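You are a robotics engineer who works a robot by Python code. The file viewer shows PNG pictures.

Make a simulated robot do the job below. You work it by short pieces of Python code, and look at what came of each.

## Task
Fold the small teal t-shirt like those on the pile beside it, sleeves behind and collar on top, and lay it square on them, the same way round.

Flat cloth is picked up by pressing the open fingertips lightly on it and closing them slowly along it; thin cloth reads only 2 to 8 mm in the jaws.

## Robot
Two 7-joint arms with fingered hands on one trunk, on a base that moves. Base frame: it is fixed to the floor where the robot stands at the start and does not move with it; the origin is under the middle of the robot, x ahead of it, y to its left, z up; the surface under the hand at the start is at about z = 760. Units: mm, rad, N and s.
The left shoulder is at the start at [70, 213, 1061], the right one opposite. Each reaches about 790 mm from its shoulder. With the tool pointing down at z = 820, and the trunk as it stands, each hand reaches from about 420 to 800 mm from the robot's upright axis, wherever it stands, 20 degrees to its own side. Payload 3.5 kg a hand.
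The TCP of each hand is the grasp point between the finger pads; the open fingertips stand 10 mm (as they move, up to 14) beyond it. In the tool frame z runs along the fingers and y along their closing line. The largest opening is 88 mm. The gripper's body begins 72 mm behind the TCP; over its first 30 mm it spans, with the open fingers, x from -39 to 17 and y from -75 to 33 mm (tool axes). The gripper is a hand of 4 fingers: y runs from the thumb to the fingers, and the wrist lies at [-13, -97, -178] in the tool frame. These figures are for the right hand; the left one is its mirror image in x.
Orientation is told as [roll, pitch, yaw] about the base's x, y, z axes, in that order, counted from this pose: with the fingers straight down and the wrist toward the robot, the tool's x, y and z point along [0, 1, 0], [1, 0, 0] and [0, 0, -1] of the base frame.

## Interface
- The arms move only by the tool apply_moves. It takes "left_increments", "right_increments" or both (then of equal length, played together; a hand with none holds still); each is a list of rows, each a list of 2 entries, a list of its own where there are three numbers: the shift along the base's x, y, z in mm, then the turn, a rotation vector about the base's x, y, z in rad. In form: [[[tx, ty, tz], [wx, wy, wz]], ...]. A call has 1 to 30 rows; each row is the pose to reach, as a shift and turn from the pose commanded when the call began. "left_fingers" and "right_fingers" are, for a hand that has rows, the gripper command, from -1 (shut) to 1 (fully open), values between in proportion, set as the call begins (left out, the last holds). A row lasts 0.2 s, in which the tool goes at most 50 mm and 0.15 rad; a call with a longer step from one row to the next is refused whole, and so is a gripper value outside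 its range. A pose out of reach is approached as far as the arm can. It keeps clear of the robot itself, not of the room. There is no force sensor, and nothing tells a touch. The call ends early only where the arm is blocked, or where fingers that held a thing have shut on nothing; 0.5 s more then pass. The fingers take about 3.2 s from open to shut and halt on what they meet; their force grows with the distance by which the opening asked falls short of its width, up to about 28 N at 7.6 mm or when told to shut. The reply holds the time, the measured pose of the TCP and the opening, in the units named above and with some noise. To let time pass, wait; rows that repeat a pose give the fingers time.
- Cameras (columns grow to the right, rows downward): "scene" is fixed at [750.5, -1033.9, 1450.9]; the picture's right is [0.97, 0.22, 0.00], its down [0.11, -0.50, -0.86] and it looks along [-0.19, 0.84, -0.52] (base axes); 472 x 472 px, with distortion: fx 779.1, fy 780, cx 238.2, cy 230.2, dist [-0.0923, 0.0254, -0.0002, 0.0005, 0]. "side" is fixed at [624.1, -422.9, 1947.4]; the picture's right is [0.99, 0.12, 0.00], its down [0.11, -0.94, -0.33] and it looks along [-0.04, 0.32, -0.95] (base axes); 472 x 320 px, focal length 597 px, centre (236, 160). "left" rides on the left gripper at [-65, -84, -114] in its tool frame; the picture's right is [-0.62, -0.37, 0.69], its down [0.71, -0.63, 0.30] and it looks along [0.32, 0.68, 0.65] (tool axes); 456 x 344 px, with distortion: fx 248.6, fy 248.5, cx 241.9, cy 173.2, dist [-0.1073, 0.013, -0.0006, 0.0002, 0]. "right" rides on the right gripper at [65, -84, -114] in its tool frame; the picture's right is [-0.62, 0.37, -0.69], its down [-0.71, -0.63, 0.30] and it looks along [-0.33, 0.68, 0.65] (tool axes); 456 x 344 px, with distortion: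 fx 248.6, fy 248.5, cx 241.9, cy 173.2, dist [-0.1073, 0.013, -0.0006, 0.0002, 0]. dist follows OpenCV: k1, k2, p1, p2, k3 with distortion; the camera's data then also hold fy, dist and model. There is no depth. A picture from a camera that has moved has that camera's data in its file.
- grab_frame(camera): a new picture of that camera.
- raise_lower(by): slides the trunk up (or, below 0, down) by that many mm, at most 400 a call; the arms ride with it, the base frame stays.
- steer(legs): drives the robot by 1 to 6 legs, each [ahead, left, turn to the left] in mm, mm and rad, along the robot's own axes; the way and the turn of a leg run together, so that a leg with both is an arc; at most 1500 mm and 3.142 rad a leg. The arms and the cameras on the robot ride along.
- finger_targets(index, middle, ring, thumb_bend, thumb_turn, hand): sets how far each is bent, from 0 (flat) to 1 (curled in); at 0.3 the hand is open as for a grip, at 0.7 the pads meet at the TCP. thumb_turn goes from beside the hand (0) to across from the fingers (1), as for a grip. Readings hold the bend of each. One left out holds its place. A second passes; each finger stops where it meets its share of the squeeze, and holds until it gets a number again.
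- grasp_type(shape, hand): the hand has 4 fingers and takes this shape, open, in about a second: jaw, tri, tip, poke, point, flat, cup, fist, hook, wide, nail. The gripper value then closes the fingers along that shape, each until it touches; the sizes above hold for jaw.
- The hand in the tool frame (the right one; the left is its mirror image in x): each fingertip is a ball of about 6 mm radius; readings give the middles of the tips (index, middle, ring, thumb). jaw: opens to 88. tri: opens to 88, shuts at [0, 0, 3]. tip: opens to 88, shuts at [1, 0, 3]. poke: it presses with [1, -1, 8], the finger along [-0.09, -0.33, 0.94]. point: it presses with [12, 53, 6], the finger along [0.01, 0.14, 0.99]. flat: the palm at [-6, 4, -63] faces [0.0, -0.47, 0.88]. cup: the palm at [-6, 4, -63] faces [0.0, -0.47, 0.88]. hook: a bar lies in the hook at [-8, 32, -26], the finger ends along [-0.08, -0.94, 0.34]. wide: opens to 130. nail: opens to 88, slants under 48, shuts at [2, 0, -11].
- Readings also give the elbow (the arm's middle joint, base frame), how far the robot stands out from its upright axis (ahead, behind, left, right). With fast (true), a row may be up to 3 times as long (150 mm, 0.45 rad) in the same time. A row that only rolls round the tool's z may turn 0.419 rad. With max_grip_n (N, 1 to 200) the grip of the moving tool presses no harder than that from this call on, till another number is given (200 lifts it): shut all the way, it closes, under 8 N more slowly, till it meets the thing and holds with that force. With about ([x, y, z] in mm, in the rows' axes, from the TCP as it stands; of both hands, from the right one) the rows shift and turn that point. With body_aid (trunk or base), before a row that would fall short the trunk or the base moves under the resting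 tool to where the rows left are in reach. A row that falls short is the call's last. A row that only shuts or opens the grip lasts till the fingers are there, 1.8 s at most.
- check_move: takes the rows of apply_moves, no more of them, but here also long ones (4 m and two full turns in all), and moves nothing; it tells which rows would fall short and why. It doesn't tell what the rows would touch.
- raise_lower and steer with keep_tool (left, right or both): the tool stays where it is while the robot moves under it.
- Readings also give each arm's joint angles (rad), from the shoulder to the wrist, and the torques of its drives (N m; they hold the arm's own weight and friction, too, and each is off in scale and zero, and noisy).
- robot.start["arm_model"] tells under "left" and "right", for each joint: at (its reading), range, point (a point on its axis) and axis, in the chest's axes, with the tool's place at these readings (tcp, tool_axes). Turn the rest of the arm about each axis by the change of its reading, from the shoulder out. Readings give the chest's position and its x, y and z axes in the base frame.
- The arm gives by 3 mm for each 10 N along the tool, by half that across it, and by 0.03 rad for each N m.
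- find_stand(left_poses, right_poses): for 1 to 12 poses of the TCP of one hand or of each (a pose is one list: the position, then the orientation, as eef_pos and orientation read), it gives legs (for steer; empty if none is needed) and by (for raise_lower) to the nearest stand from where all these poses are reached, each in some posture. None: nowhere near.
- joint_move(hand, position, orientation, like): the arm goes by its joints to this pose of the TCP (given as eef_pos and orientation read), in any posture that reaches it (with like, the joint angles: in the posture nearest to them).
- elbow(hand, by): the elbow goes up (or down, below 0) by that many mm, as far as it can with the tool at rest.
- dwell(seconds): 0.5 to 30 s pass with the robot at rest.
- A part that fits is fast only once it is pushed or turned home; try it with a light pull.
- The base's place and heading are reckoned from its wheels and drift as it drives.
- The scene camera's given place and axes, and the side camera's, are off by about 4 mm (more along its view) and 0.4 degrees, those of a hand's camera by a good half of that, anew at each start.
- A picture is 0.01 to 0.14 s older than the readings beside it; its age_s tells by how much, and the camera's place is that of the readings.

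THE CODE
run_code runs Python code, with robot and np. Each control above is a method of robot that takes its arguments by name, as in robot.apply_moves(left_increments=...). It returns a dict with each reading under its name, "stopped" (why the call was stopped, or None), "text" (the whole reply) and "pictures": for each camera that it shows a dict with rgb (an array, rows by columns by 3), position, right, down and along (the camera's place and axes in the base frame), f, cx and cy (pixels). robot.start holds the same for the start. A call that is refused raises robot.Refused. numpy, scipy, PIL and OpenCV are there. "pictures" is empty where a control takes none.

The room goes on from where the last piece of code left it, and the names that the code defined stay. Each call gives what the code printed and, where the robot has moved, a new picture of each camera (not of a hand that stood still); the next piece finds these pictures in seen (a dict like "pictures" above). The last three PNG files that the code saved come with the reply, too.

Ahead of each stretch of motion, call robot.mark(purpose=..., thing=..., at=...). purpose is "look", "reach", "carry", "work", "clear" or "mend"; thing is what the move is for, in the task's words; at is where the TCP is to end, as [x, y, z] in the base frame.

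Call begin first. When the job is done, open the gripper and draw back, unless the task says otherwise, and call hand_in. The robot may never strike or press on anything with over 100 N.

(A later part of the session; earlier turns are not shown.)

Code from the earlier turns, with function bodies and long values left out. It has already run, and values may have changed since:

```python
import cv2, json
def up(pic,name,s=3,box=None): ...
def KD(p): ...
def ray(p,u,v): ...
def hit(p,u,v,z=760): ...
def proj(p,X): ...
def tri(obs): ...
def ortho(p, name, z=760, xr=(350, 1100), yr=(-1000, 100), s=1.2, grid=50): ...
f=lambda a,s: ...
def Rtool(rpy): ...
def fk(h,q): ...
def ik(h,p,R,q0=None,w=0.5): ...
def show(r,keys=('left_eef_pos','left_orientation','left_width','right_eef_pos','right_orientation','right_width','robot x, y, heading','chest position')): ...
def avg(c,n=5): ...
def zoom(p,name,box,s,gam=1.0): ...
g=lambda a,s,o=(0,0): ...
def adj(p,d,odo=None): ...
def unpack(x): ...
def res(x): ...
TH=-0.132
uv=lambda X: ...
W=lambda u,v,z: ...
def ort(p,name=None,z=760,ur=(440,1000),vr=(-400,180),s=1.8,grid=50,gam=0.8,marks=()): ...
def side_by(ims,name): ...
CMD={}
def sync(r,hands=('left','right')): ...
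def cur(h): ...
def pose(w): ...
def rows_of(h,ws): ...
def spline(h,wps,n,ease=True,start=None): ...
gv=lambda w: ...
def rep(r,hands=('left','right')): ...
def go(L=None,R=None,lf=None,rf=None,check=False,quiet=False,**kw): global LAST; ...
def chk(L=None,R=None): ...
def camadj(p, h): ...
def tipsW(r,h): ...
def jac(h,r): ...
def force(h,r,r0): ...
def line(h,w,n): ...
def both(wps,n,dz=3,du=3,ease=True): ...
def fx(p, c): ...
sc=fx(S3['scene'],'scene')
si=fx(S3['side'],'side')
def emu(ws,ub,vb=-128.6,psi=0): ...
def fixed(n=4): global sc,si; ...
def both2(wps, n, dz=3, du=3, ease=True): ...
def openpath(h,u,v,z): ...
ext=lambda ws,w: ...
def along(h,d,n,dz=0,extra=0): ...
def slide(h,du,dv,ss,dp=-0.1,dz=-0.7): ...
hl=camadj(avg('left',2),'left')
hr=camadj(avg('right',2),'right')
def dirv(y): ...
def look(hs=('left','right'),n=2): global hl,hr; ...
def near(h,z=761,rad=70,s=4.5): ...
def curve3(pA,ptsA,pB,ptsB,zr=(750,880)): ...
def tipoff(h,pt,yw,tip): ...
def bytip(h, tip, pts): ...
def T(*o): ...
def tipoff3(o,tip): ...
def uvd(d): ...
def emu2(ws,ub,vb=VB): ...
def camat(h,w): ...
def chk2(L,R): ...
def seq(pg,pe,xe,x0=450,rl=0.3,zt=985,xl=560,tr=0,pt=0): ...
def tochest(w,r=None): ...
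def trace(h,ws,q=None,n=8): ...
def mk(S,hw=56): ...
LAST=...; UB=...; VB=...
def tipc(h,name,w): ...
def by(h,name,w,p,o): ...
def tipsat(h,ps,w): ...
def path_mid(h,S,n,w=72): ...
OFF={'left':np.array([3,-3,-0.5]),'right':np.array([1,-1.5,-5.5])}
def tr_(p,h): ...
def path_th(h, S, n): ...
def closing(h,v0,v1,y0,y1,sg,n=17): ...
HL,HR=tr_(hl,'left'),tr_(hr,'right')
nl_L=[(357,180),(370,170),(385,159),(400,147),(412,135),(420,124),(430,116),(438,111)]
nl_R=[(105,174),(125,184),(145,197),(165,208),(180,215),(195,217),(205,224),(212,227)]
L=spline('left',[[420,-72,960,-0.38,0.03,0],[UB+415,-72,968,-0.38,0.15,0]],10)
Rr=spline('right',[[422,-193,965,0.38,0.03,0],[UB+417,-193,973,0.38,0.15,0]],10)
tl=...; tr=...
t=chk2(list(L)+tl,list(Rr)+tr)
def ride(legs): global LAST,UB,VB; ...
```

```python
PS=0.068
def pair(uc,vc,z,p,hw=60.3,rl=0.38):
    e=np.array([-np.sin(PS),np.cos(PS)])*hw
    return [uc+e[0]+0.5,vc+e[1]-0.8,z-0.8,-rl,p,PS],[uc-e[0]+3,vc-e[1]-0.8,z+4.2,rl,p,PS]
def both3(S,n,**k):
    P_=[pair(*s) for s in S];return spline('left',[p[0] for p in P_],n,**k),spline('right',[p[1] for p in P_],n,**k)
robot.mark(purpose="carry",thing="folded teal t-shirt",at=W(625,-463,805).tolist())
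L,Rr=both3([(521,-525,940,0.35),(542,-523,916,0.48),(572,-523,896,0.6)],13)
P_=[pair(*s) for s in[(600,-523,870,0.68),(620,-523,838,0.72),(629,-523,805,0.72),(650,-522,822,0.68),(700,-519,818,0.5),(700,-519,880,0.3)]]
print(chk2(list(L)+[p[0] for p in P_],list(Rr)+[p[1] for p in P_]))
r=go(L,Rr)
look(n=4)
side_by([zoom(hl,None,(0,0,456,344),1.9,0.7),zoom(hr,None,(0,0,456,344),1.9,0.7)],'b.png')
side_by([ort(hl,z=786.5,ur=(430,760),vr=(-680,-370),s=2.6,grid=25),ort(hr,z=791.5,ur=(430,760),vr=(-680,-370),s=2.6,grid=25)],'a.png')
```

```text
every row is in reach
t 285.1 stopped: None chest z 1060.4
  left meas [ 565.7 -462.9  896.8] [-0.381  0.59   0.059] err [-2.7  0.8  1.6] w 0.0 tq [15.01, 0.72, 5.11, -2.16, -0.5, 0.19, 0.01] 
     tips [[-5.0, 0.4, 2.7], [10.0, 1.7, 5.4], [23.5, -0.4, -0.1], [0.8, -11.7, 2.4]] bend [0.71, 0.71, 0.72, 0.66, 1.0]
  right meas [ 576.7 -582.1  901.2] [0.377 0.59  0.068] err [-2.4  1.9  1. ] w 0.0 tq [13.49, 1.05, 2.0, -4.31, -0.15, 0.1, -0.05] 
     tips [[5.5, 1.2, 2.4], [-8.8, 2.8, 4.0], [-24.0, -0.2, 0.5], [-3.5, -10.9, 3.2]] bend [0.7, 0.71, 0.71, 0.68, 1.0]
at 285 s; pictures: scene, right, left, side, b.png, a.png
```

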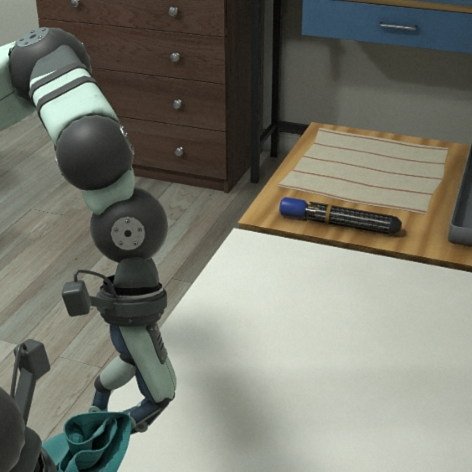

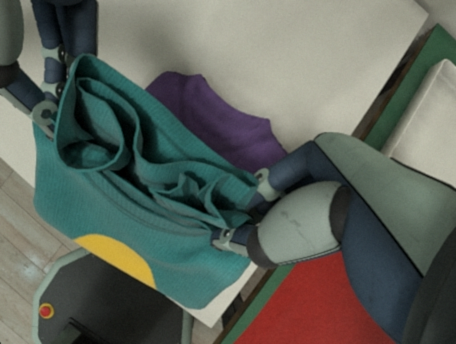

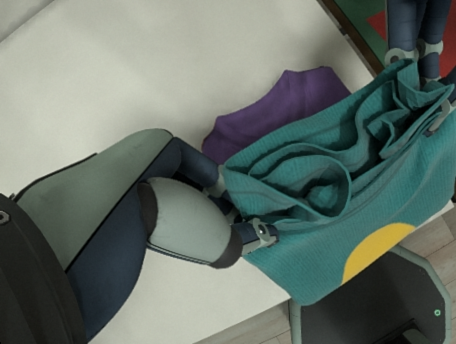

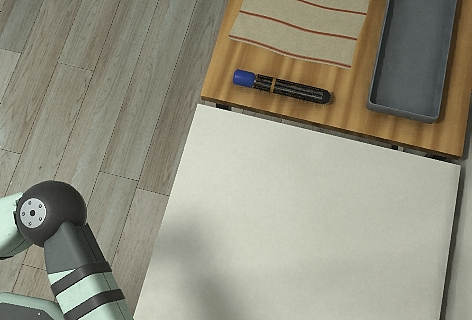

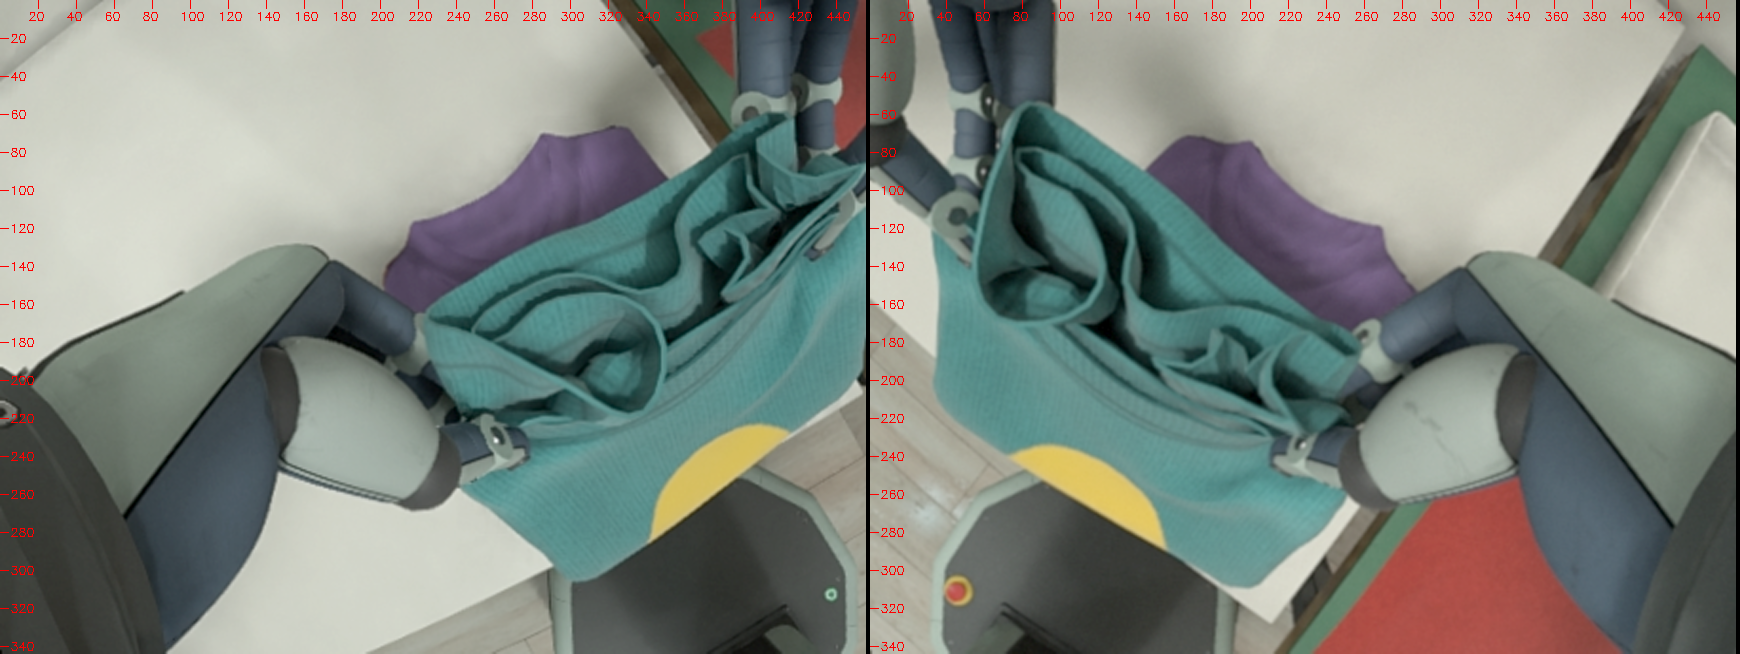

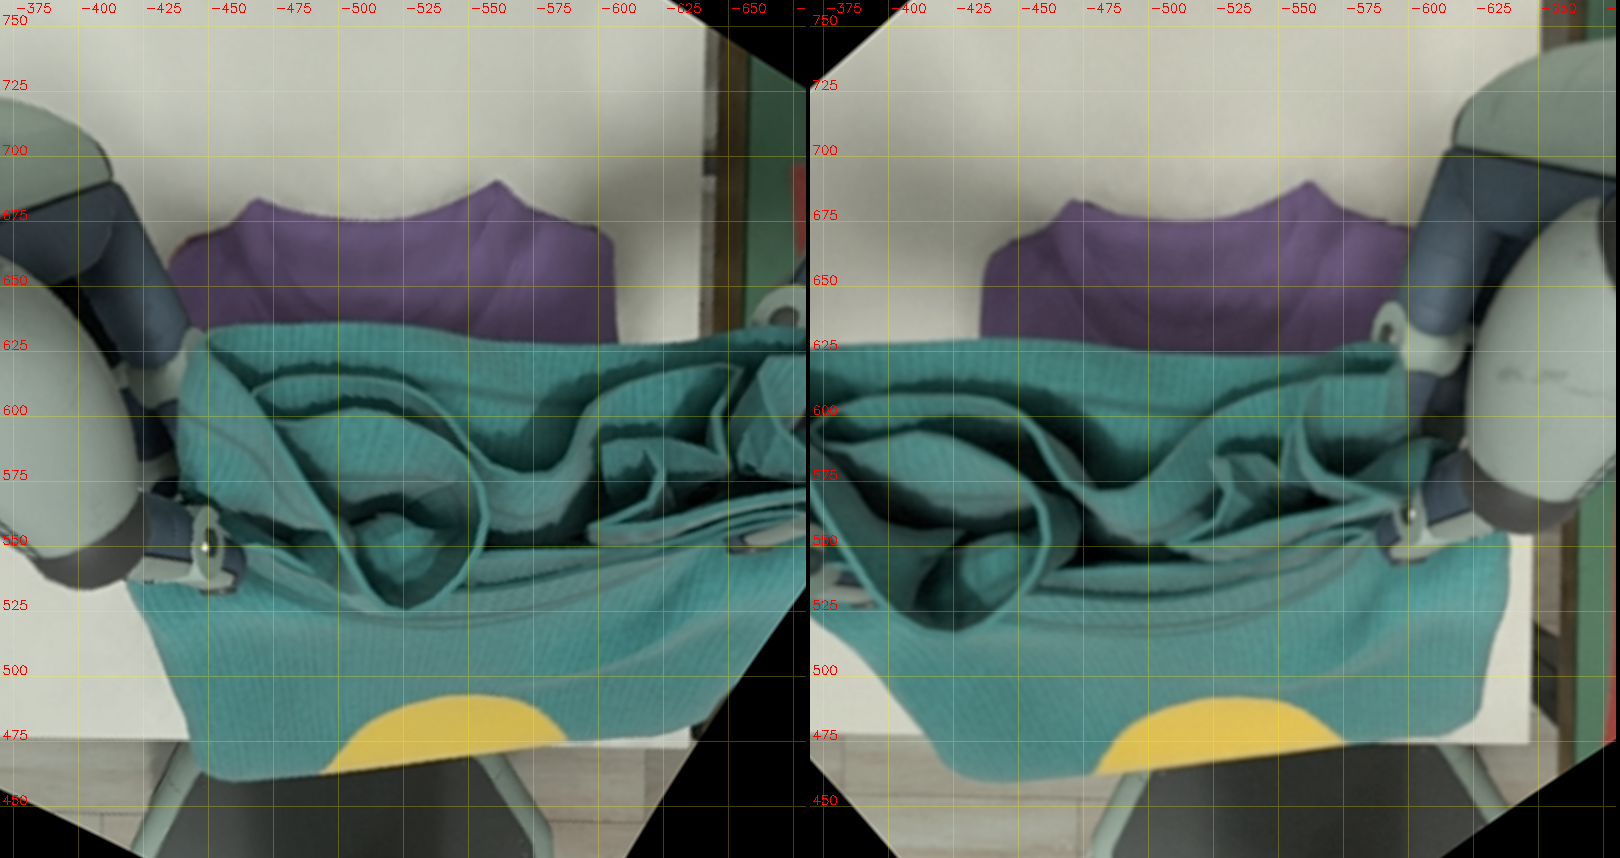

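```python
L,Rr=both3([(600,-523,870,0.68),(620,-522,839,0.72),(630,-522,808,0.72)],10)
print(tipsat('left',L[-1],0)+OFF['left'],tipsat('right',Rr[-1],0)+OFF['right'])
r0=LAST
r=go(L,Rr)
print((tipsW(r,'left')+OFF['left']).round(1),(tipsW(r,'right')+OFF['right']).round(1))
look(n=4)
side_by([zoom(hl,None,(0,0,456,344),1.9,0.7),zoom(hr,None,(0,0,456,344),1.9,0.7)],'b.png')
side_by([ort(hl,z=805,ur=(430,760),vr=(-680,-370),s=2.6,grid=25),ort(hr,z=810,ur=(430,760),vr=(-680,-370),s=2.6,grid=25)],'a.png')
```

```text
[[ 634.2 -470.9  802.2]
 [ 629.6 -458.4  797.9]
 [ 626.9 -444.5  796. ]
 [ 623.5 -466.8  809.5]] [[ 642.1 -578.6  802.2]
 [ 639.3 -591.6  797.9]
 [ 638.5 -605.8  796. ]
 [ 632.1 -584.1  809.5]]
t 288.0 stopped: None chest z 1060.4
  left meas [ 623.4 -461.8  809.9] [-0.378  0.709  0.06 ] err [-3.   0.9  2.7] w 0.0 tq [15.33, 0.34, 2.52, -2.75, -0.34, 0.38, -0.07] 
     tips [[-5.0, 0.4, 2.7], [9.3, 0.8, 4.4], [23.5, -0.4, -0.1], [0.8, -11.7, 2.4]] bend [0.71, 0.71, 0.72, 0.66, 1.0]
  right meas [ 634.8 -580.4  815.9] [0.375 0.707 0.06 ] err [-2.3  2.6  3.7] w 0.0 tq [13.56, 0.17, 0.61, -4.06, 0.09, 0.13, -0.15] 
     tips [[5.5, 1.2, 2.4], [-8.8, 2.8, 4.0], [-24.0, -0.2, 0.5], [-2.6, -12.2, 2.9]] bend [0.7, 0.71, 0.71, 0.67, 1.0]
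[[ 626.6 -470.4  808.6]
 [ 621.7 -458.   803.2]
 [ 619.2 -443.3  803.1]
 [ 615.9 -465.5  815.1]] [[ 636.2 -575.9  809.5]
 [ 633.8 -588.8  803.3]
 [ 631.  -604.4  803.5]
 [ 624.3 -584.   815.5]]
at 288 s; pictures: scene, right, left, side, b.png, a.png
```

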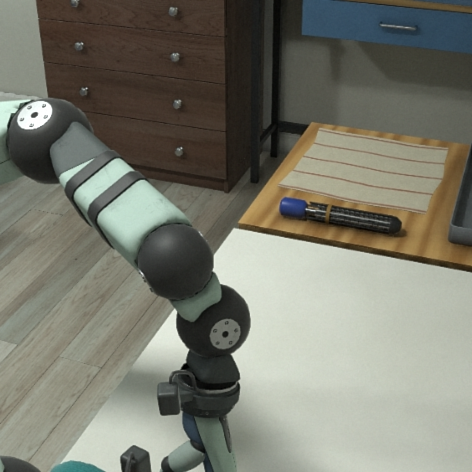

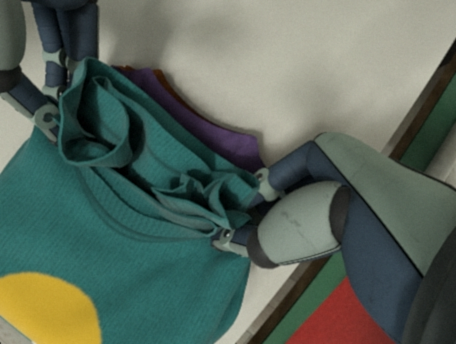

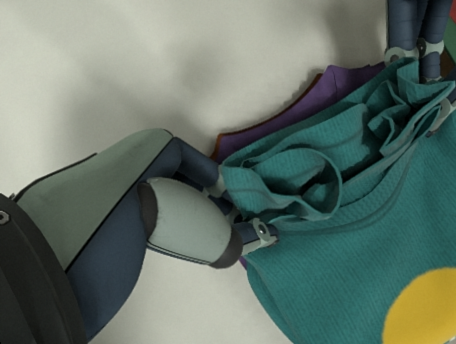

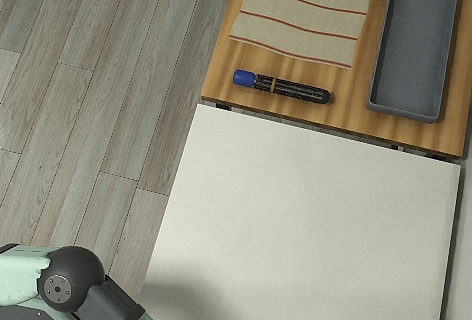

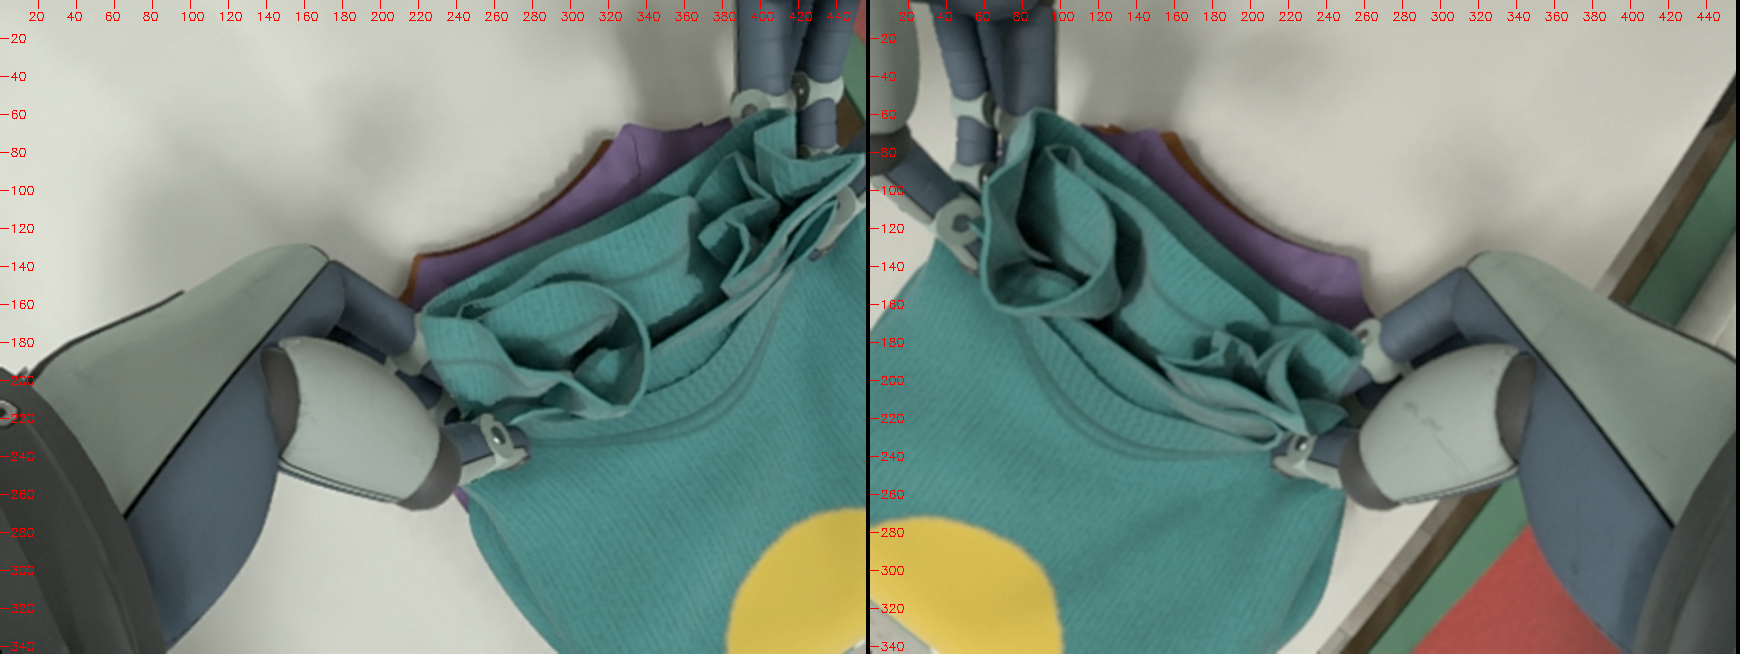

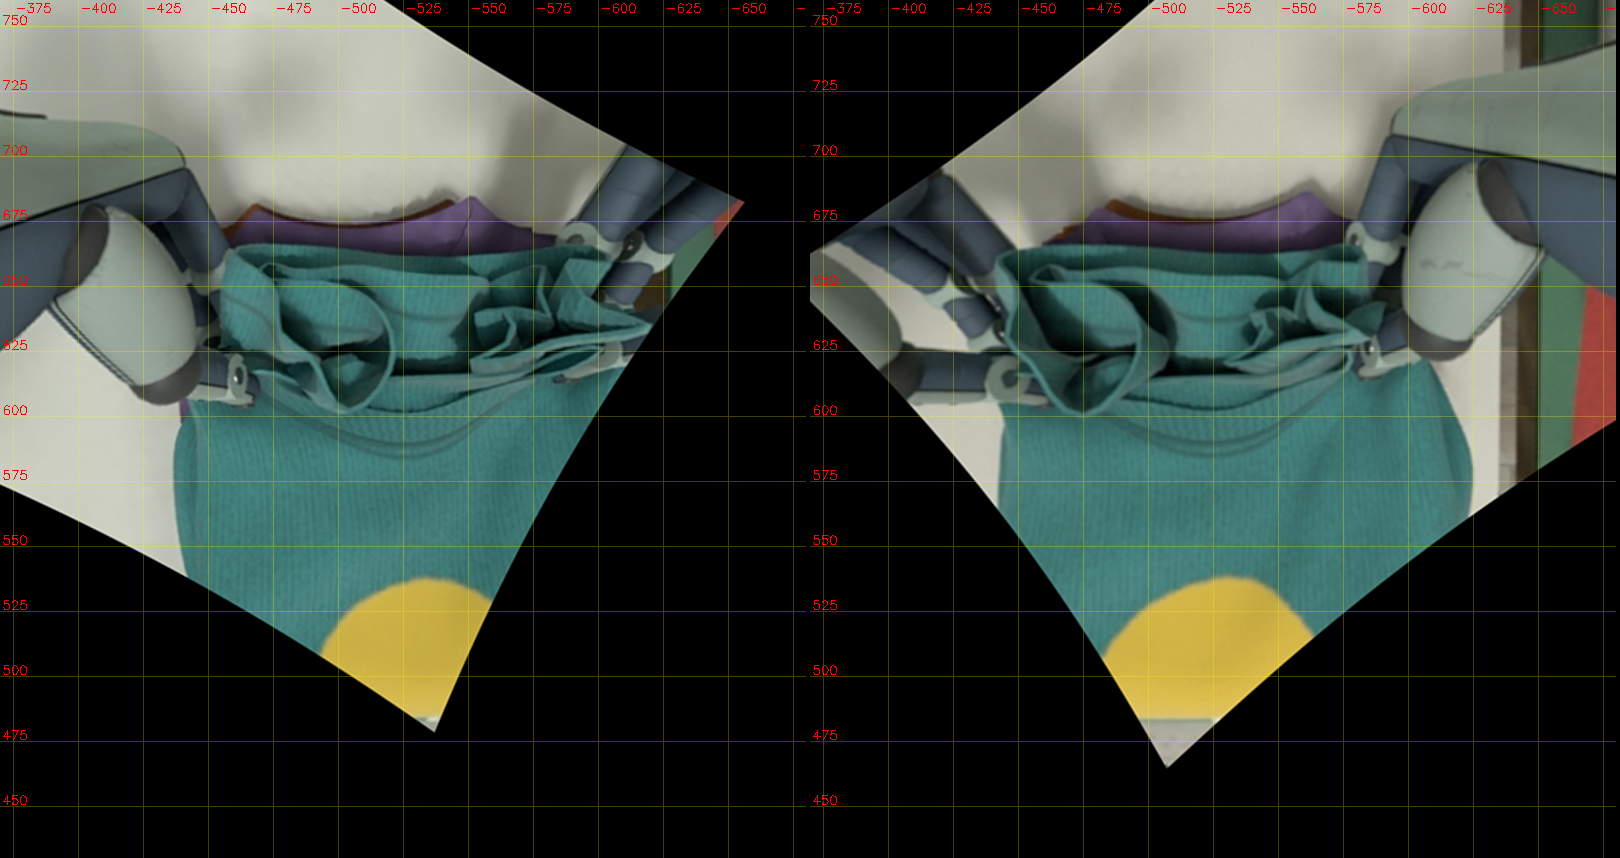

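```python
robot.mark(purpose="clear",thing="folded teal t-shirt",at=W(685,-458,835).tolist())
def rel(h,p0,sg,n=14):
    o=[]
    for i in range(1,n+1):
        w=min(46,27*0.2*i);s=i/n
        a=np.interp(i,[0,3,7,11,14],[0,4,22,62,84]);dz=np.interp(i,[0,2,6,14],[0,3.5,5,8])
        p=np.interp(i,[0,5,14],[0.72,0.70,0.52])
        o.append(by(h,'mid',w,np.array(p0)+[a*np.cos(PS),a*np.sin(PS),dz]+[2.5,-1,-1.3],[sg*0.38,p,PS]))
    return o
L=rel('left',tipsW(LAST,'left')[1]+[4,0,-3],-1);Rr=rel('right',tipsW(LAST,'right')[1]+[4,0,-3],1)
print(np.round(L[0],1),np.round(L[-1],1),tipsat('left',L[-1],46));t=chk2(L,Rr);print(t)
if 'every row' in t:
    r=go(L,Rr,lf=gv(46),rf=gv(46))
    print((tipsW(r,'left')+OFF['left']).round(1),(tipsW(r,'right')+OFF['right']).round(1))
    look(n=4)
    side_by([zoom(hl,None,(0,0,456,344),1.9,0.7),zoom(hr,None,(0,0,456,344),1.9,0.7)],'b.png')
    side_by([ort(hl,z=815,ur=(460,760),vr=(-680,-370),s=2.6,grid=25),ort(hr,z=820,ur=(460,760),vr=(-680,-370),s=2.6,grid=25)],'a.png')
```

```text
[ 624.3 -463.3  811.6   -0.4    0.7    0.1] [ 687.2 -459.1  827.2   -0.4    0.5    0.1] [[ 712.7 -462.9  812.3]
 [ 709.  -450.3  807.4]
 [ 706.8 -436.4  805.1]
 [ 660.9 -461.6  840.2]]
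every row is in reach
t 291.5 stopped: None chest z 1060.2
  left meas [ 684.6 -458.2  828.5] [-0.375  0.512  0.06 ] err [-2.6  0.9  1.3] w 46.5 tq [18.15, 0.77, 3.46, -2.57, -0.63, 0.12, 0.04] 
     tips [[-4.1, 28.8, 4.1], [9.2, 29.0, 3.0], [23.1, 29.7, -0.6], [0.2, -30.5, 1.4]] bend [0.49, 0.49, 0.49, 0.49, 1.0]
  right meas [ 698.4 -575.3  833.6] [0.382 0.513 0.069] err [-1.9  1.6  1.2] w 45.9 tq [16.47, 0.35, 1.62, -5.28, -0.38, 0.07, -0.04] 
     tips [[5.5, 29.4, 4.3], [-9.6, 29.7, 2.3], [-22.8, 29.9, -0.4], [0.3, -29.5, 2.4]] bend [0.49, 0.49, 0.49, 0.5, 1.0]
[[ 711.8 -465.1  811.9]
 [ 709.3 -452.4  808.4]
 [ 708.2 -438.2  806.6]
 [ 660.4 -463.1  841.7]] [[ 723.5 -568.4  812. ]
 [ 723.  -583.2  808.5]
 [ 722.9 -596.5  806.3]
 [ 672.6 -577.5  840.7]]
at 291 s; pictures: scene, right, left, side, b.png, a.png
```

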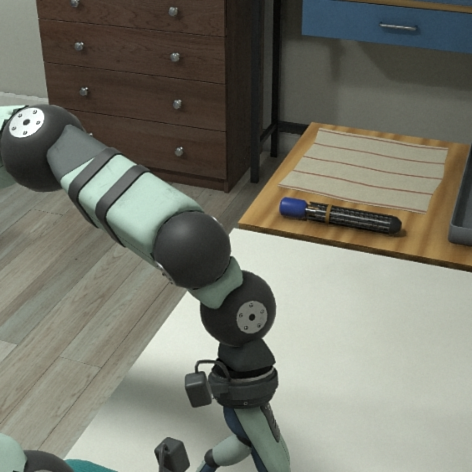

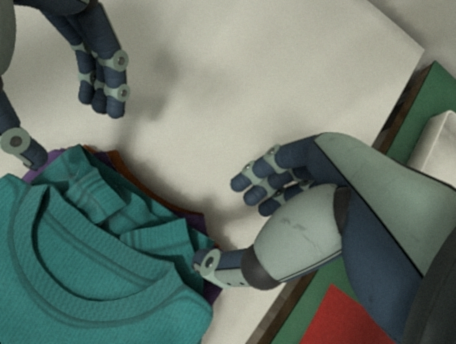

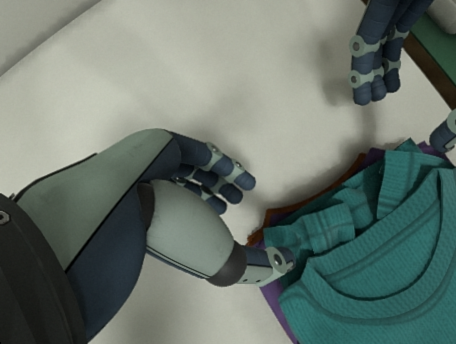

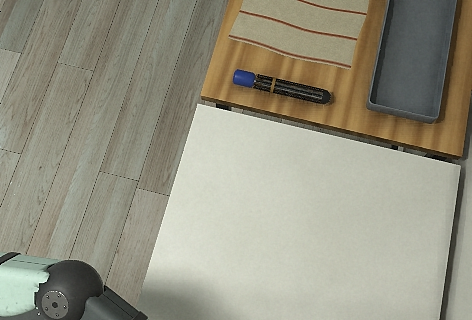

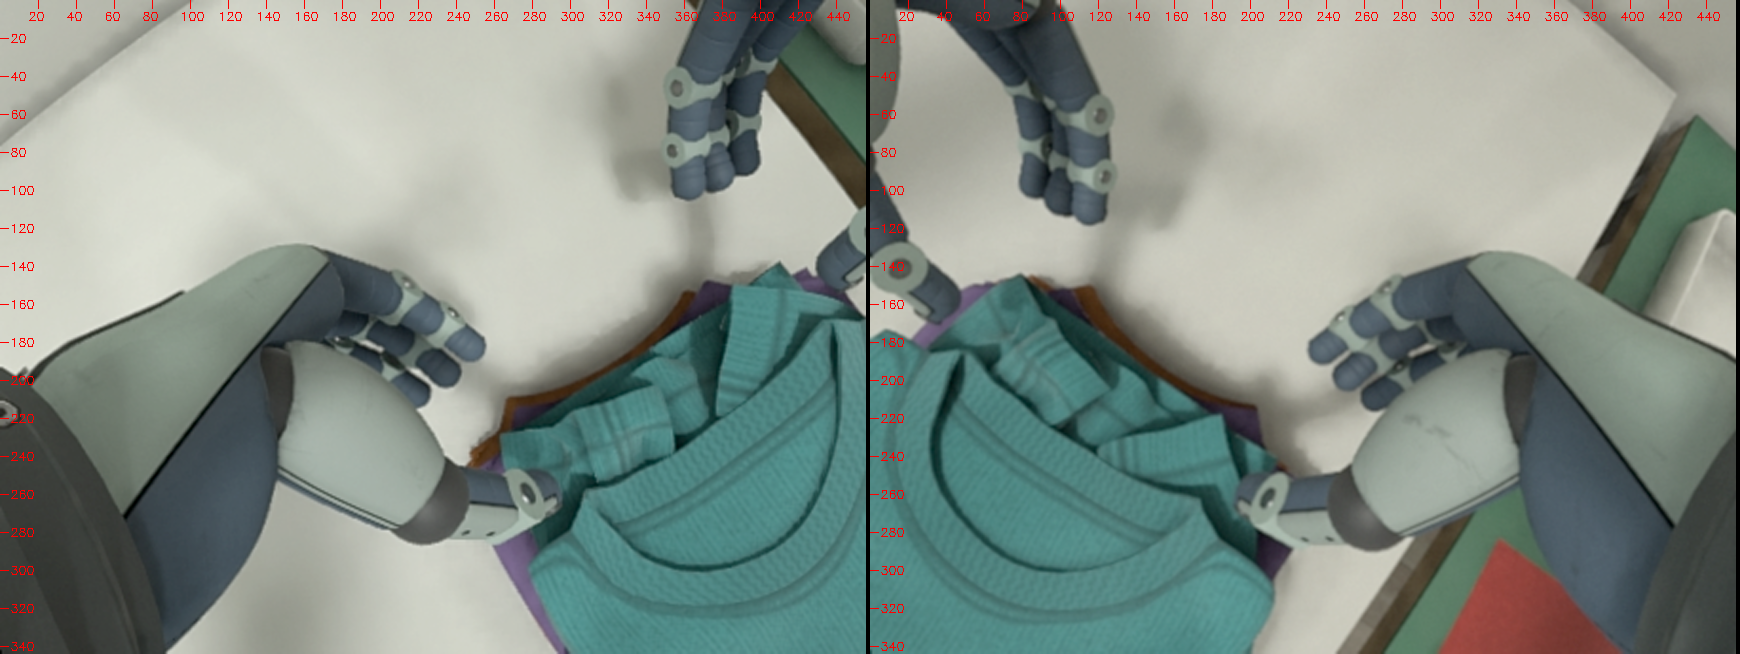

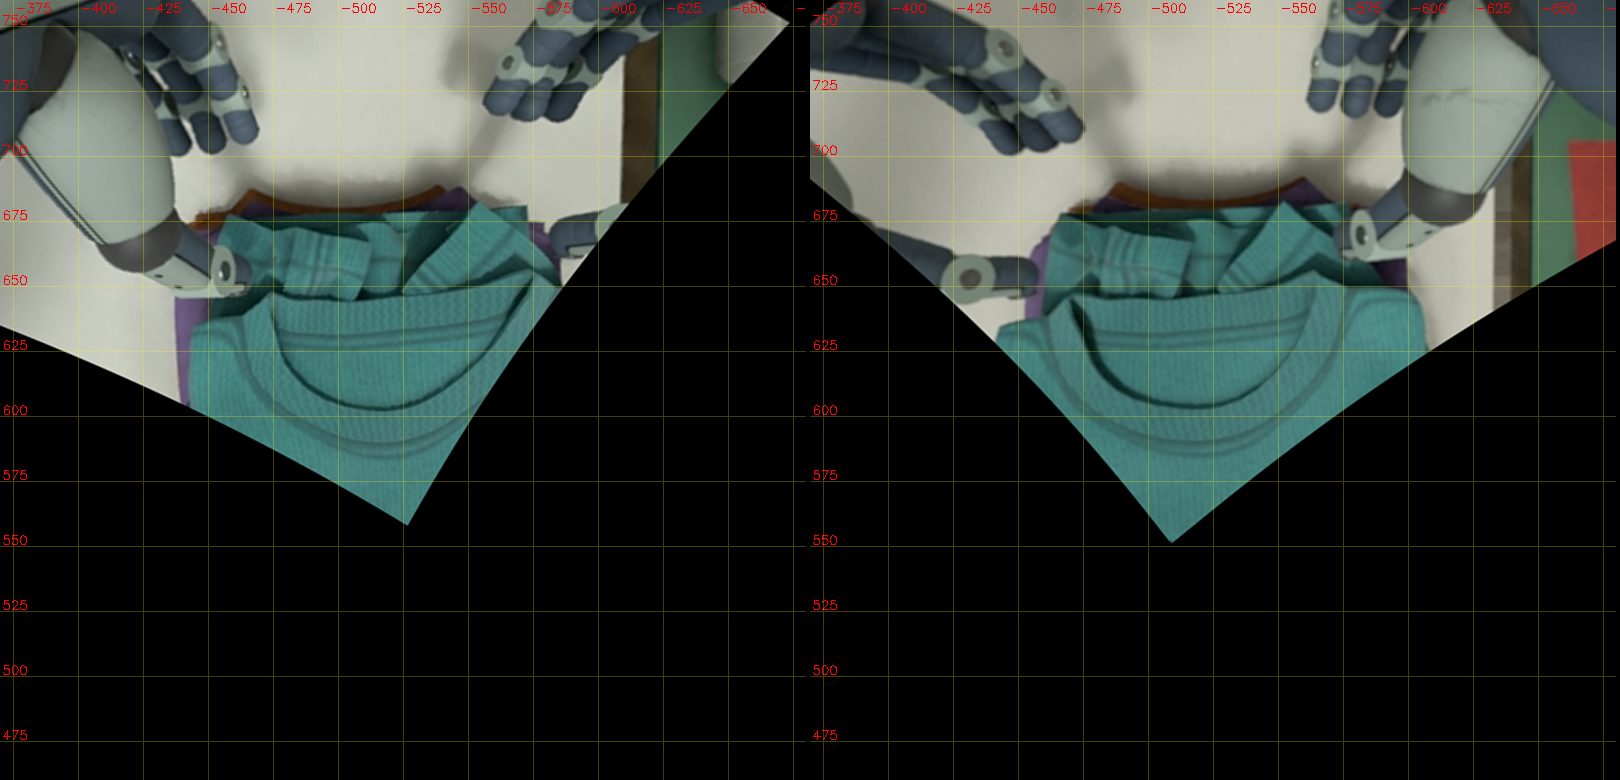

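```python
look(n=8);HL,HR=tr_(hl,'left'),tr_(hr,'right');HL0,HR0=HL,HR
side_by([zoom(hl,None,(236,120,456,344),4.2,0.55),zoom(hr,None,(0,120,240,344),4.2,0.55)],'c.png')
print('L neck tip');T((HL,309,258),(HR,51,185))
print('R neck tip');T((HL,439,168),(HR,173,262))
print('L sh corner');T((HL,280,299),(HR,8,174))
print('L hem corner');T((HL,264,228),(HR,81,144))
print('R flap corner');T((HL,385,151),(HR,185,218))
print('L flap corner');T((HL,349,202),(HR,125,203))
print('orange R tip');T((HL,362,154),(HR,203,213))
print('orange L tip');T((HL,267,209),(HR,116,151))
```

```text
L neck tip
[ 651.  -477.8  824.6] [[0.9, 1.2], [0.9, -1.2]]
R neck tip
[ 661.4 -564.2  839.9] [[-0.9, -0.9], [-0.6, 1.1]]
L sh corner
[ 637.7 -449.9  821.6] [[0.3, 0.5], [0.4, -0.4]]
L hem corner
[ 679.8 -459.9  797.6] [[0.8, 1.0], [0.8, -1.1]]
R flap corner
[ 684.2 -554.   819.2] [[0.3, 0.3], [0.3, -0.4]]
L flap corner
[ 668.3 -517.6  815.1] [[0.1, 0.1], [0.1, -0.1]]
orange R tip
[ 694.5 -561.7  762.2] [[-0.1, -0.2], [-0.1, 0.2]]
orange L tip
[ 692.7 -466.4  757.3] [[1.3, 1.5], [1.0, -1.7]]
at 291 s; pictures: c.png
```

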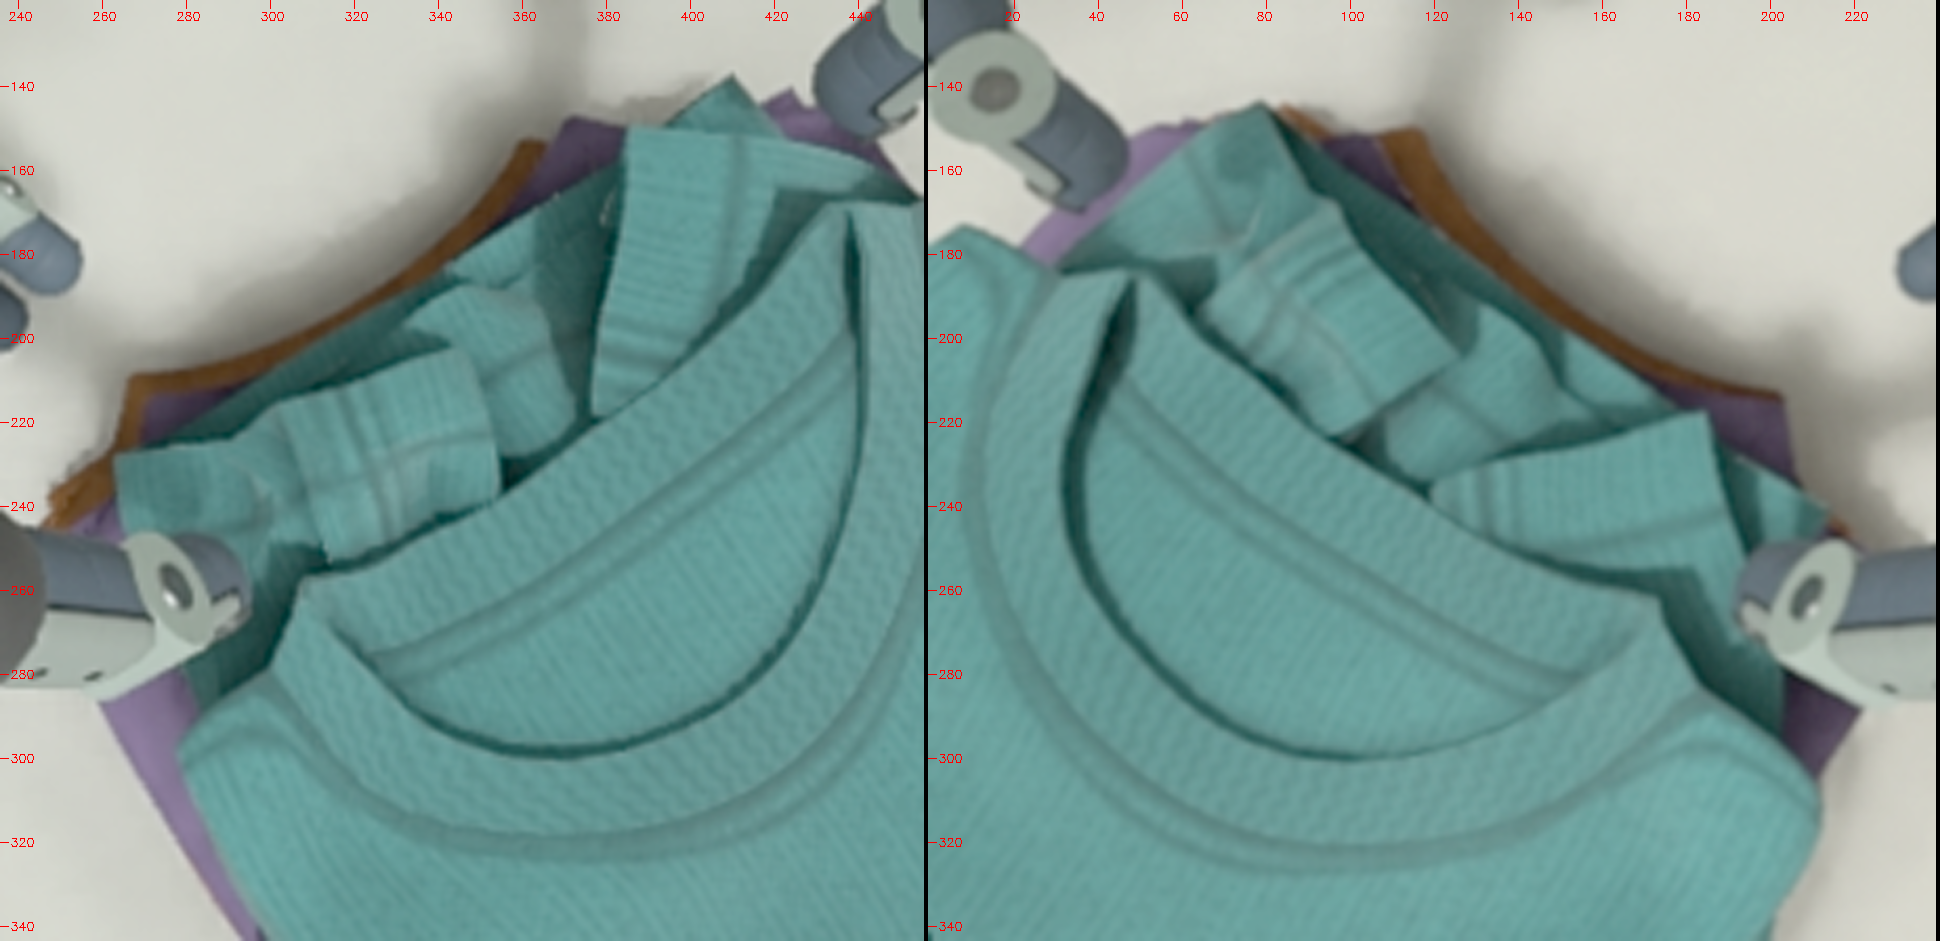

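```python
robot.mark(purpose="look",thing="folded teal t-shirt on the pile",at=W(610,-450,925).tolist())
L,Rr=both3([(685,-519,870,0.5,62),(650,-521,910,0.48,68),(605,-524,930,0.45,72)],10)
t=chk2(L,Rr);print(t)
r=go(L,Rr,lf=gv(36),rf=gv(36))
look(n=6);HL,HR=tr_(hl,'left'),tr_(hr,'right')
side_by([zoom(hl,None,(0,0,456,344),1.9,0.7),zoom(hr,None,(0,0,456,344),1.9,0.7)],'b.png')
side_by([ort(HL,z=815,ur=(440,740),vr=(-660,-390),s=3.1,grid=25),ort(HR,z=815,ur=(440,740),vr=(-660,-390),s=3.1,grid=25)],'a.png')
```

```text
every row is in reach
t 293.9 stopped: None chest z 1060.0
  left meas [ 597.8 -452.2  930.7] [-0.375  0.443  0.067] err [-2.8  0.8  1.5] w 36.4 tq [15.25, -0.68, 5.08, -2.37, -0.61, 0.04, -0.06] 
     tips [[-5.0, 22.6, 4.1], [8.8, 24.1, 2.9], [22.7, 23.9, 0.3], [0.0, -25.2, 2.0]] bend [0.54, 0.54, 0.54, 0.53, 1.0]
  right meas [ 610.6 -594.5  935.7] [0.375 0.442 0.06 ] err [-2.3  2.1  1.5] w 35.0 tq [12.62, 0.31, 1.91, -5.11, -0.35, 0.07, -0.08] 
     tips [[5.4, 23.6, 4.1], [-8.1, 25.2, 3.3], [-22.7, 25.2, 0.3], [0.6, -25.2, 3.2]] bend [0.53, 0.53, 0.53, 0.54, 1.0]
at 294 s; pictures: scene, right, left, side, b.png, a.png
```

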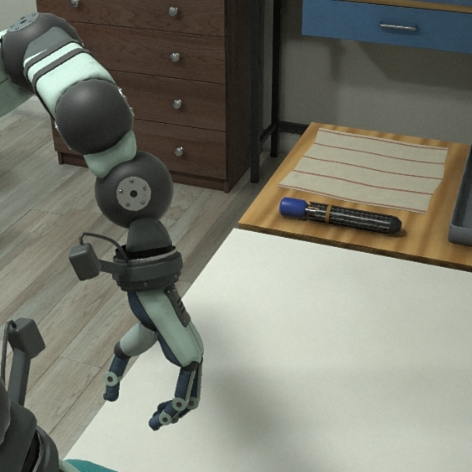

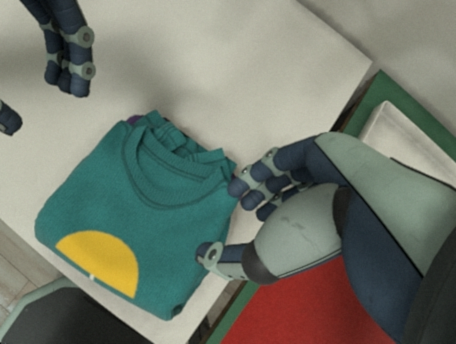

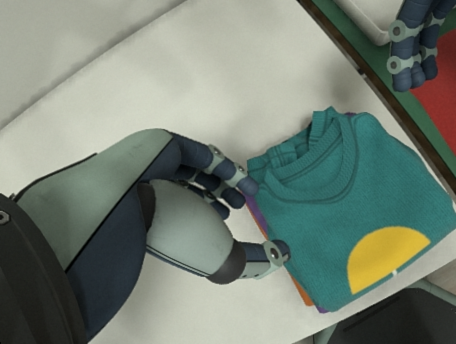

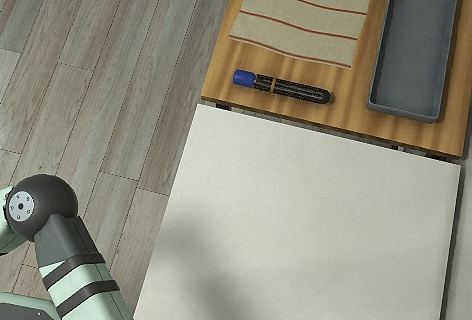

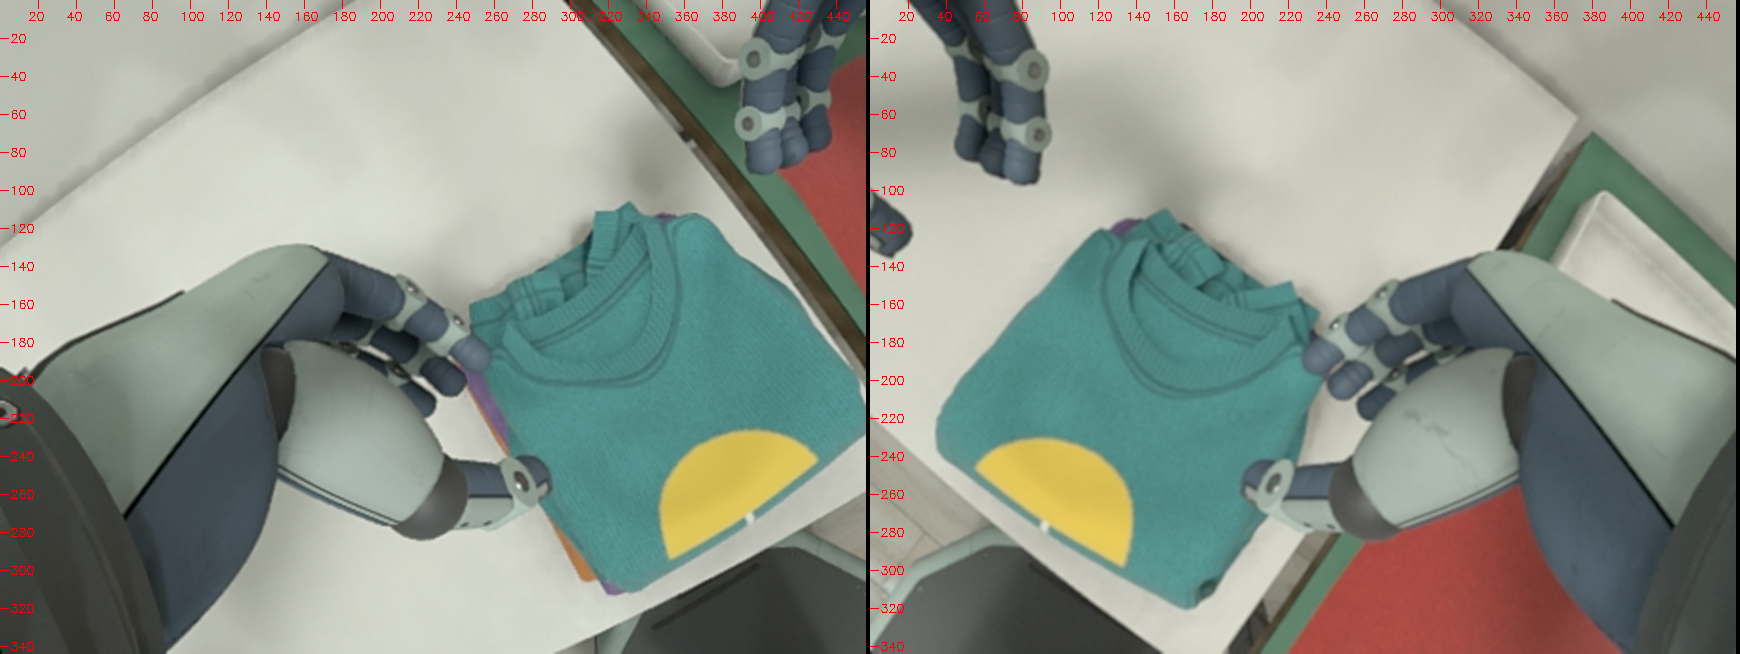

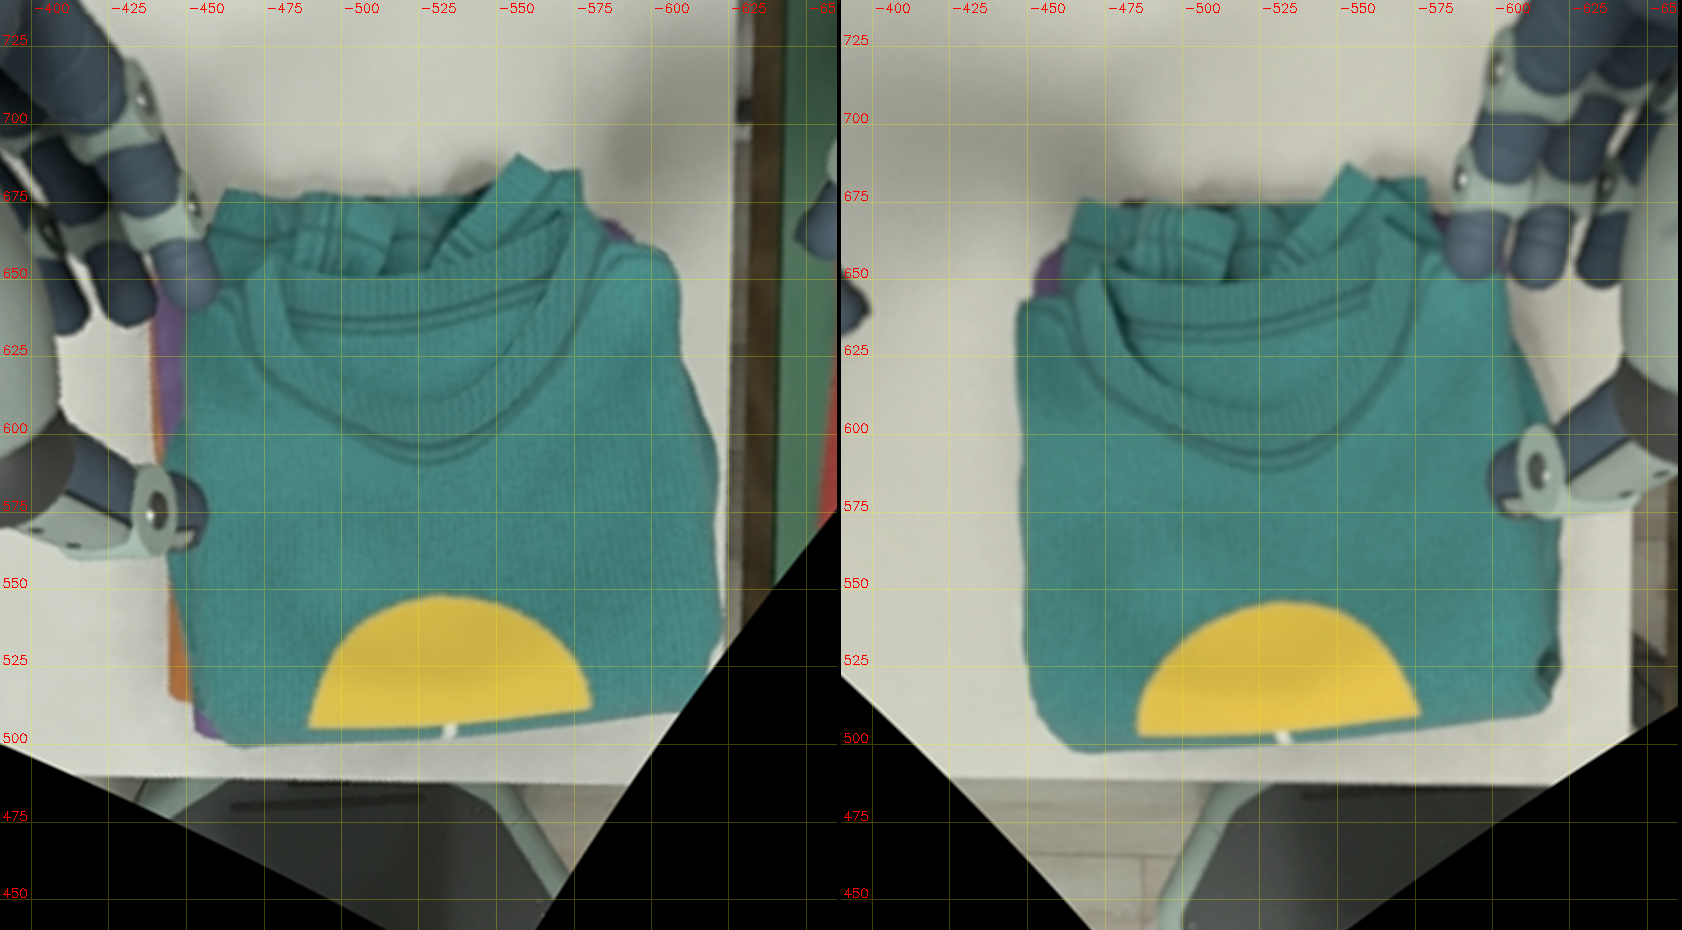

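```python
side_by([zoom(hl,None,(226,90,456,330),4,0.6),zoom(hr,None,(20,95,260,335),4,0.6)],'c.png')
# dense stereo by plane sweep on the two hand pictures
def sweep(pA,pB,ur,vr,zs,s=2,win=21):
    C=[]
    for z in zs:
        a=ort(pA,z=z,ur=ur,vr=vr,s=s,grid=0,gam=1).astype(np.float32).sum(2);b=ort(pB,z=z,ur=ur,vr=vr,s=s,grid=0,gam=1).astype(np.float32).sum(2)
        a=a-cv2.GaussianBlur(a,(0,0),4);b=b-cv2.GaussianBlur(b,(0,0),4)
        f=lambda x:cv2.blur(x,(win,win))
        C.append(f(a*b)/np.sqrt(f(a*a)*f(b*b)+1e-6))
    C=np.array(C);return np.array(zs)[C.argmax(0)],C.max(0)
Zm,Cm=sweep(HL,HR,(480,700),(-630,-430),np.arange(780,860,2.),win=31)
for u in range(680,490,-15):
    print(u,' '.join('%4d'%Zm[int((700-u)*2),int((-430-v)*2)] if Cm[int((700-u)*2),int((-430-v)*2)]>0.6 else '   .' for v in range(-450,-620,-15)))
```

```text
680    .    .  828    .  842    .    .    .    .    .    .    .
665    .    .    .    .  858    .    .  820    .    .    .    .
650    .    .    .    .    .    .  796    .    .    .    .    .
635    .    .  826    .    .    .    .    .  822    .    .    .
620    .  824    .    .    .    .    .    .  816    .  818  812
605    .    .  832  832    .    .  798  808    .    .    .    .
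590    .    .    .    .  830    .    .    .    .    .  844    .
575  814    .    .    .    .    .    .    .    .    .    .    .
560    .    .    .    .    .    .  846    .    .    .    .  812
545  804    .    .    .  804    .  834  828  828    .    .    .
530  802    .    .  820  812  786    .  830  830    .    .    .
515    .    .  838    .  820  820  814  808    .    .  806    .
500  828    .    .    .    .    .  836  832  828    .    .    .
at 294 s; pictures: c.png
```

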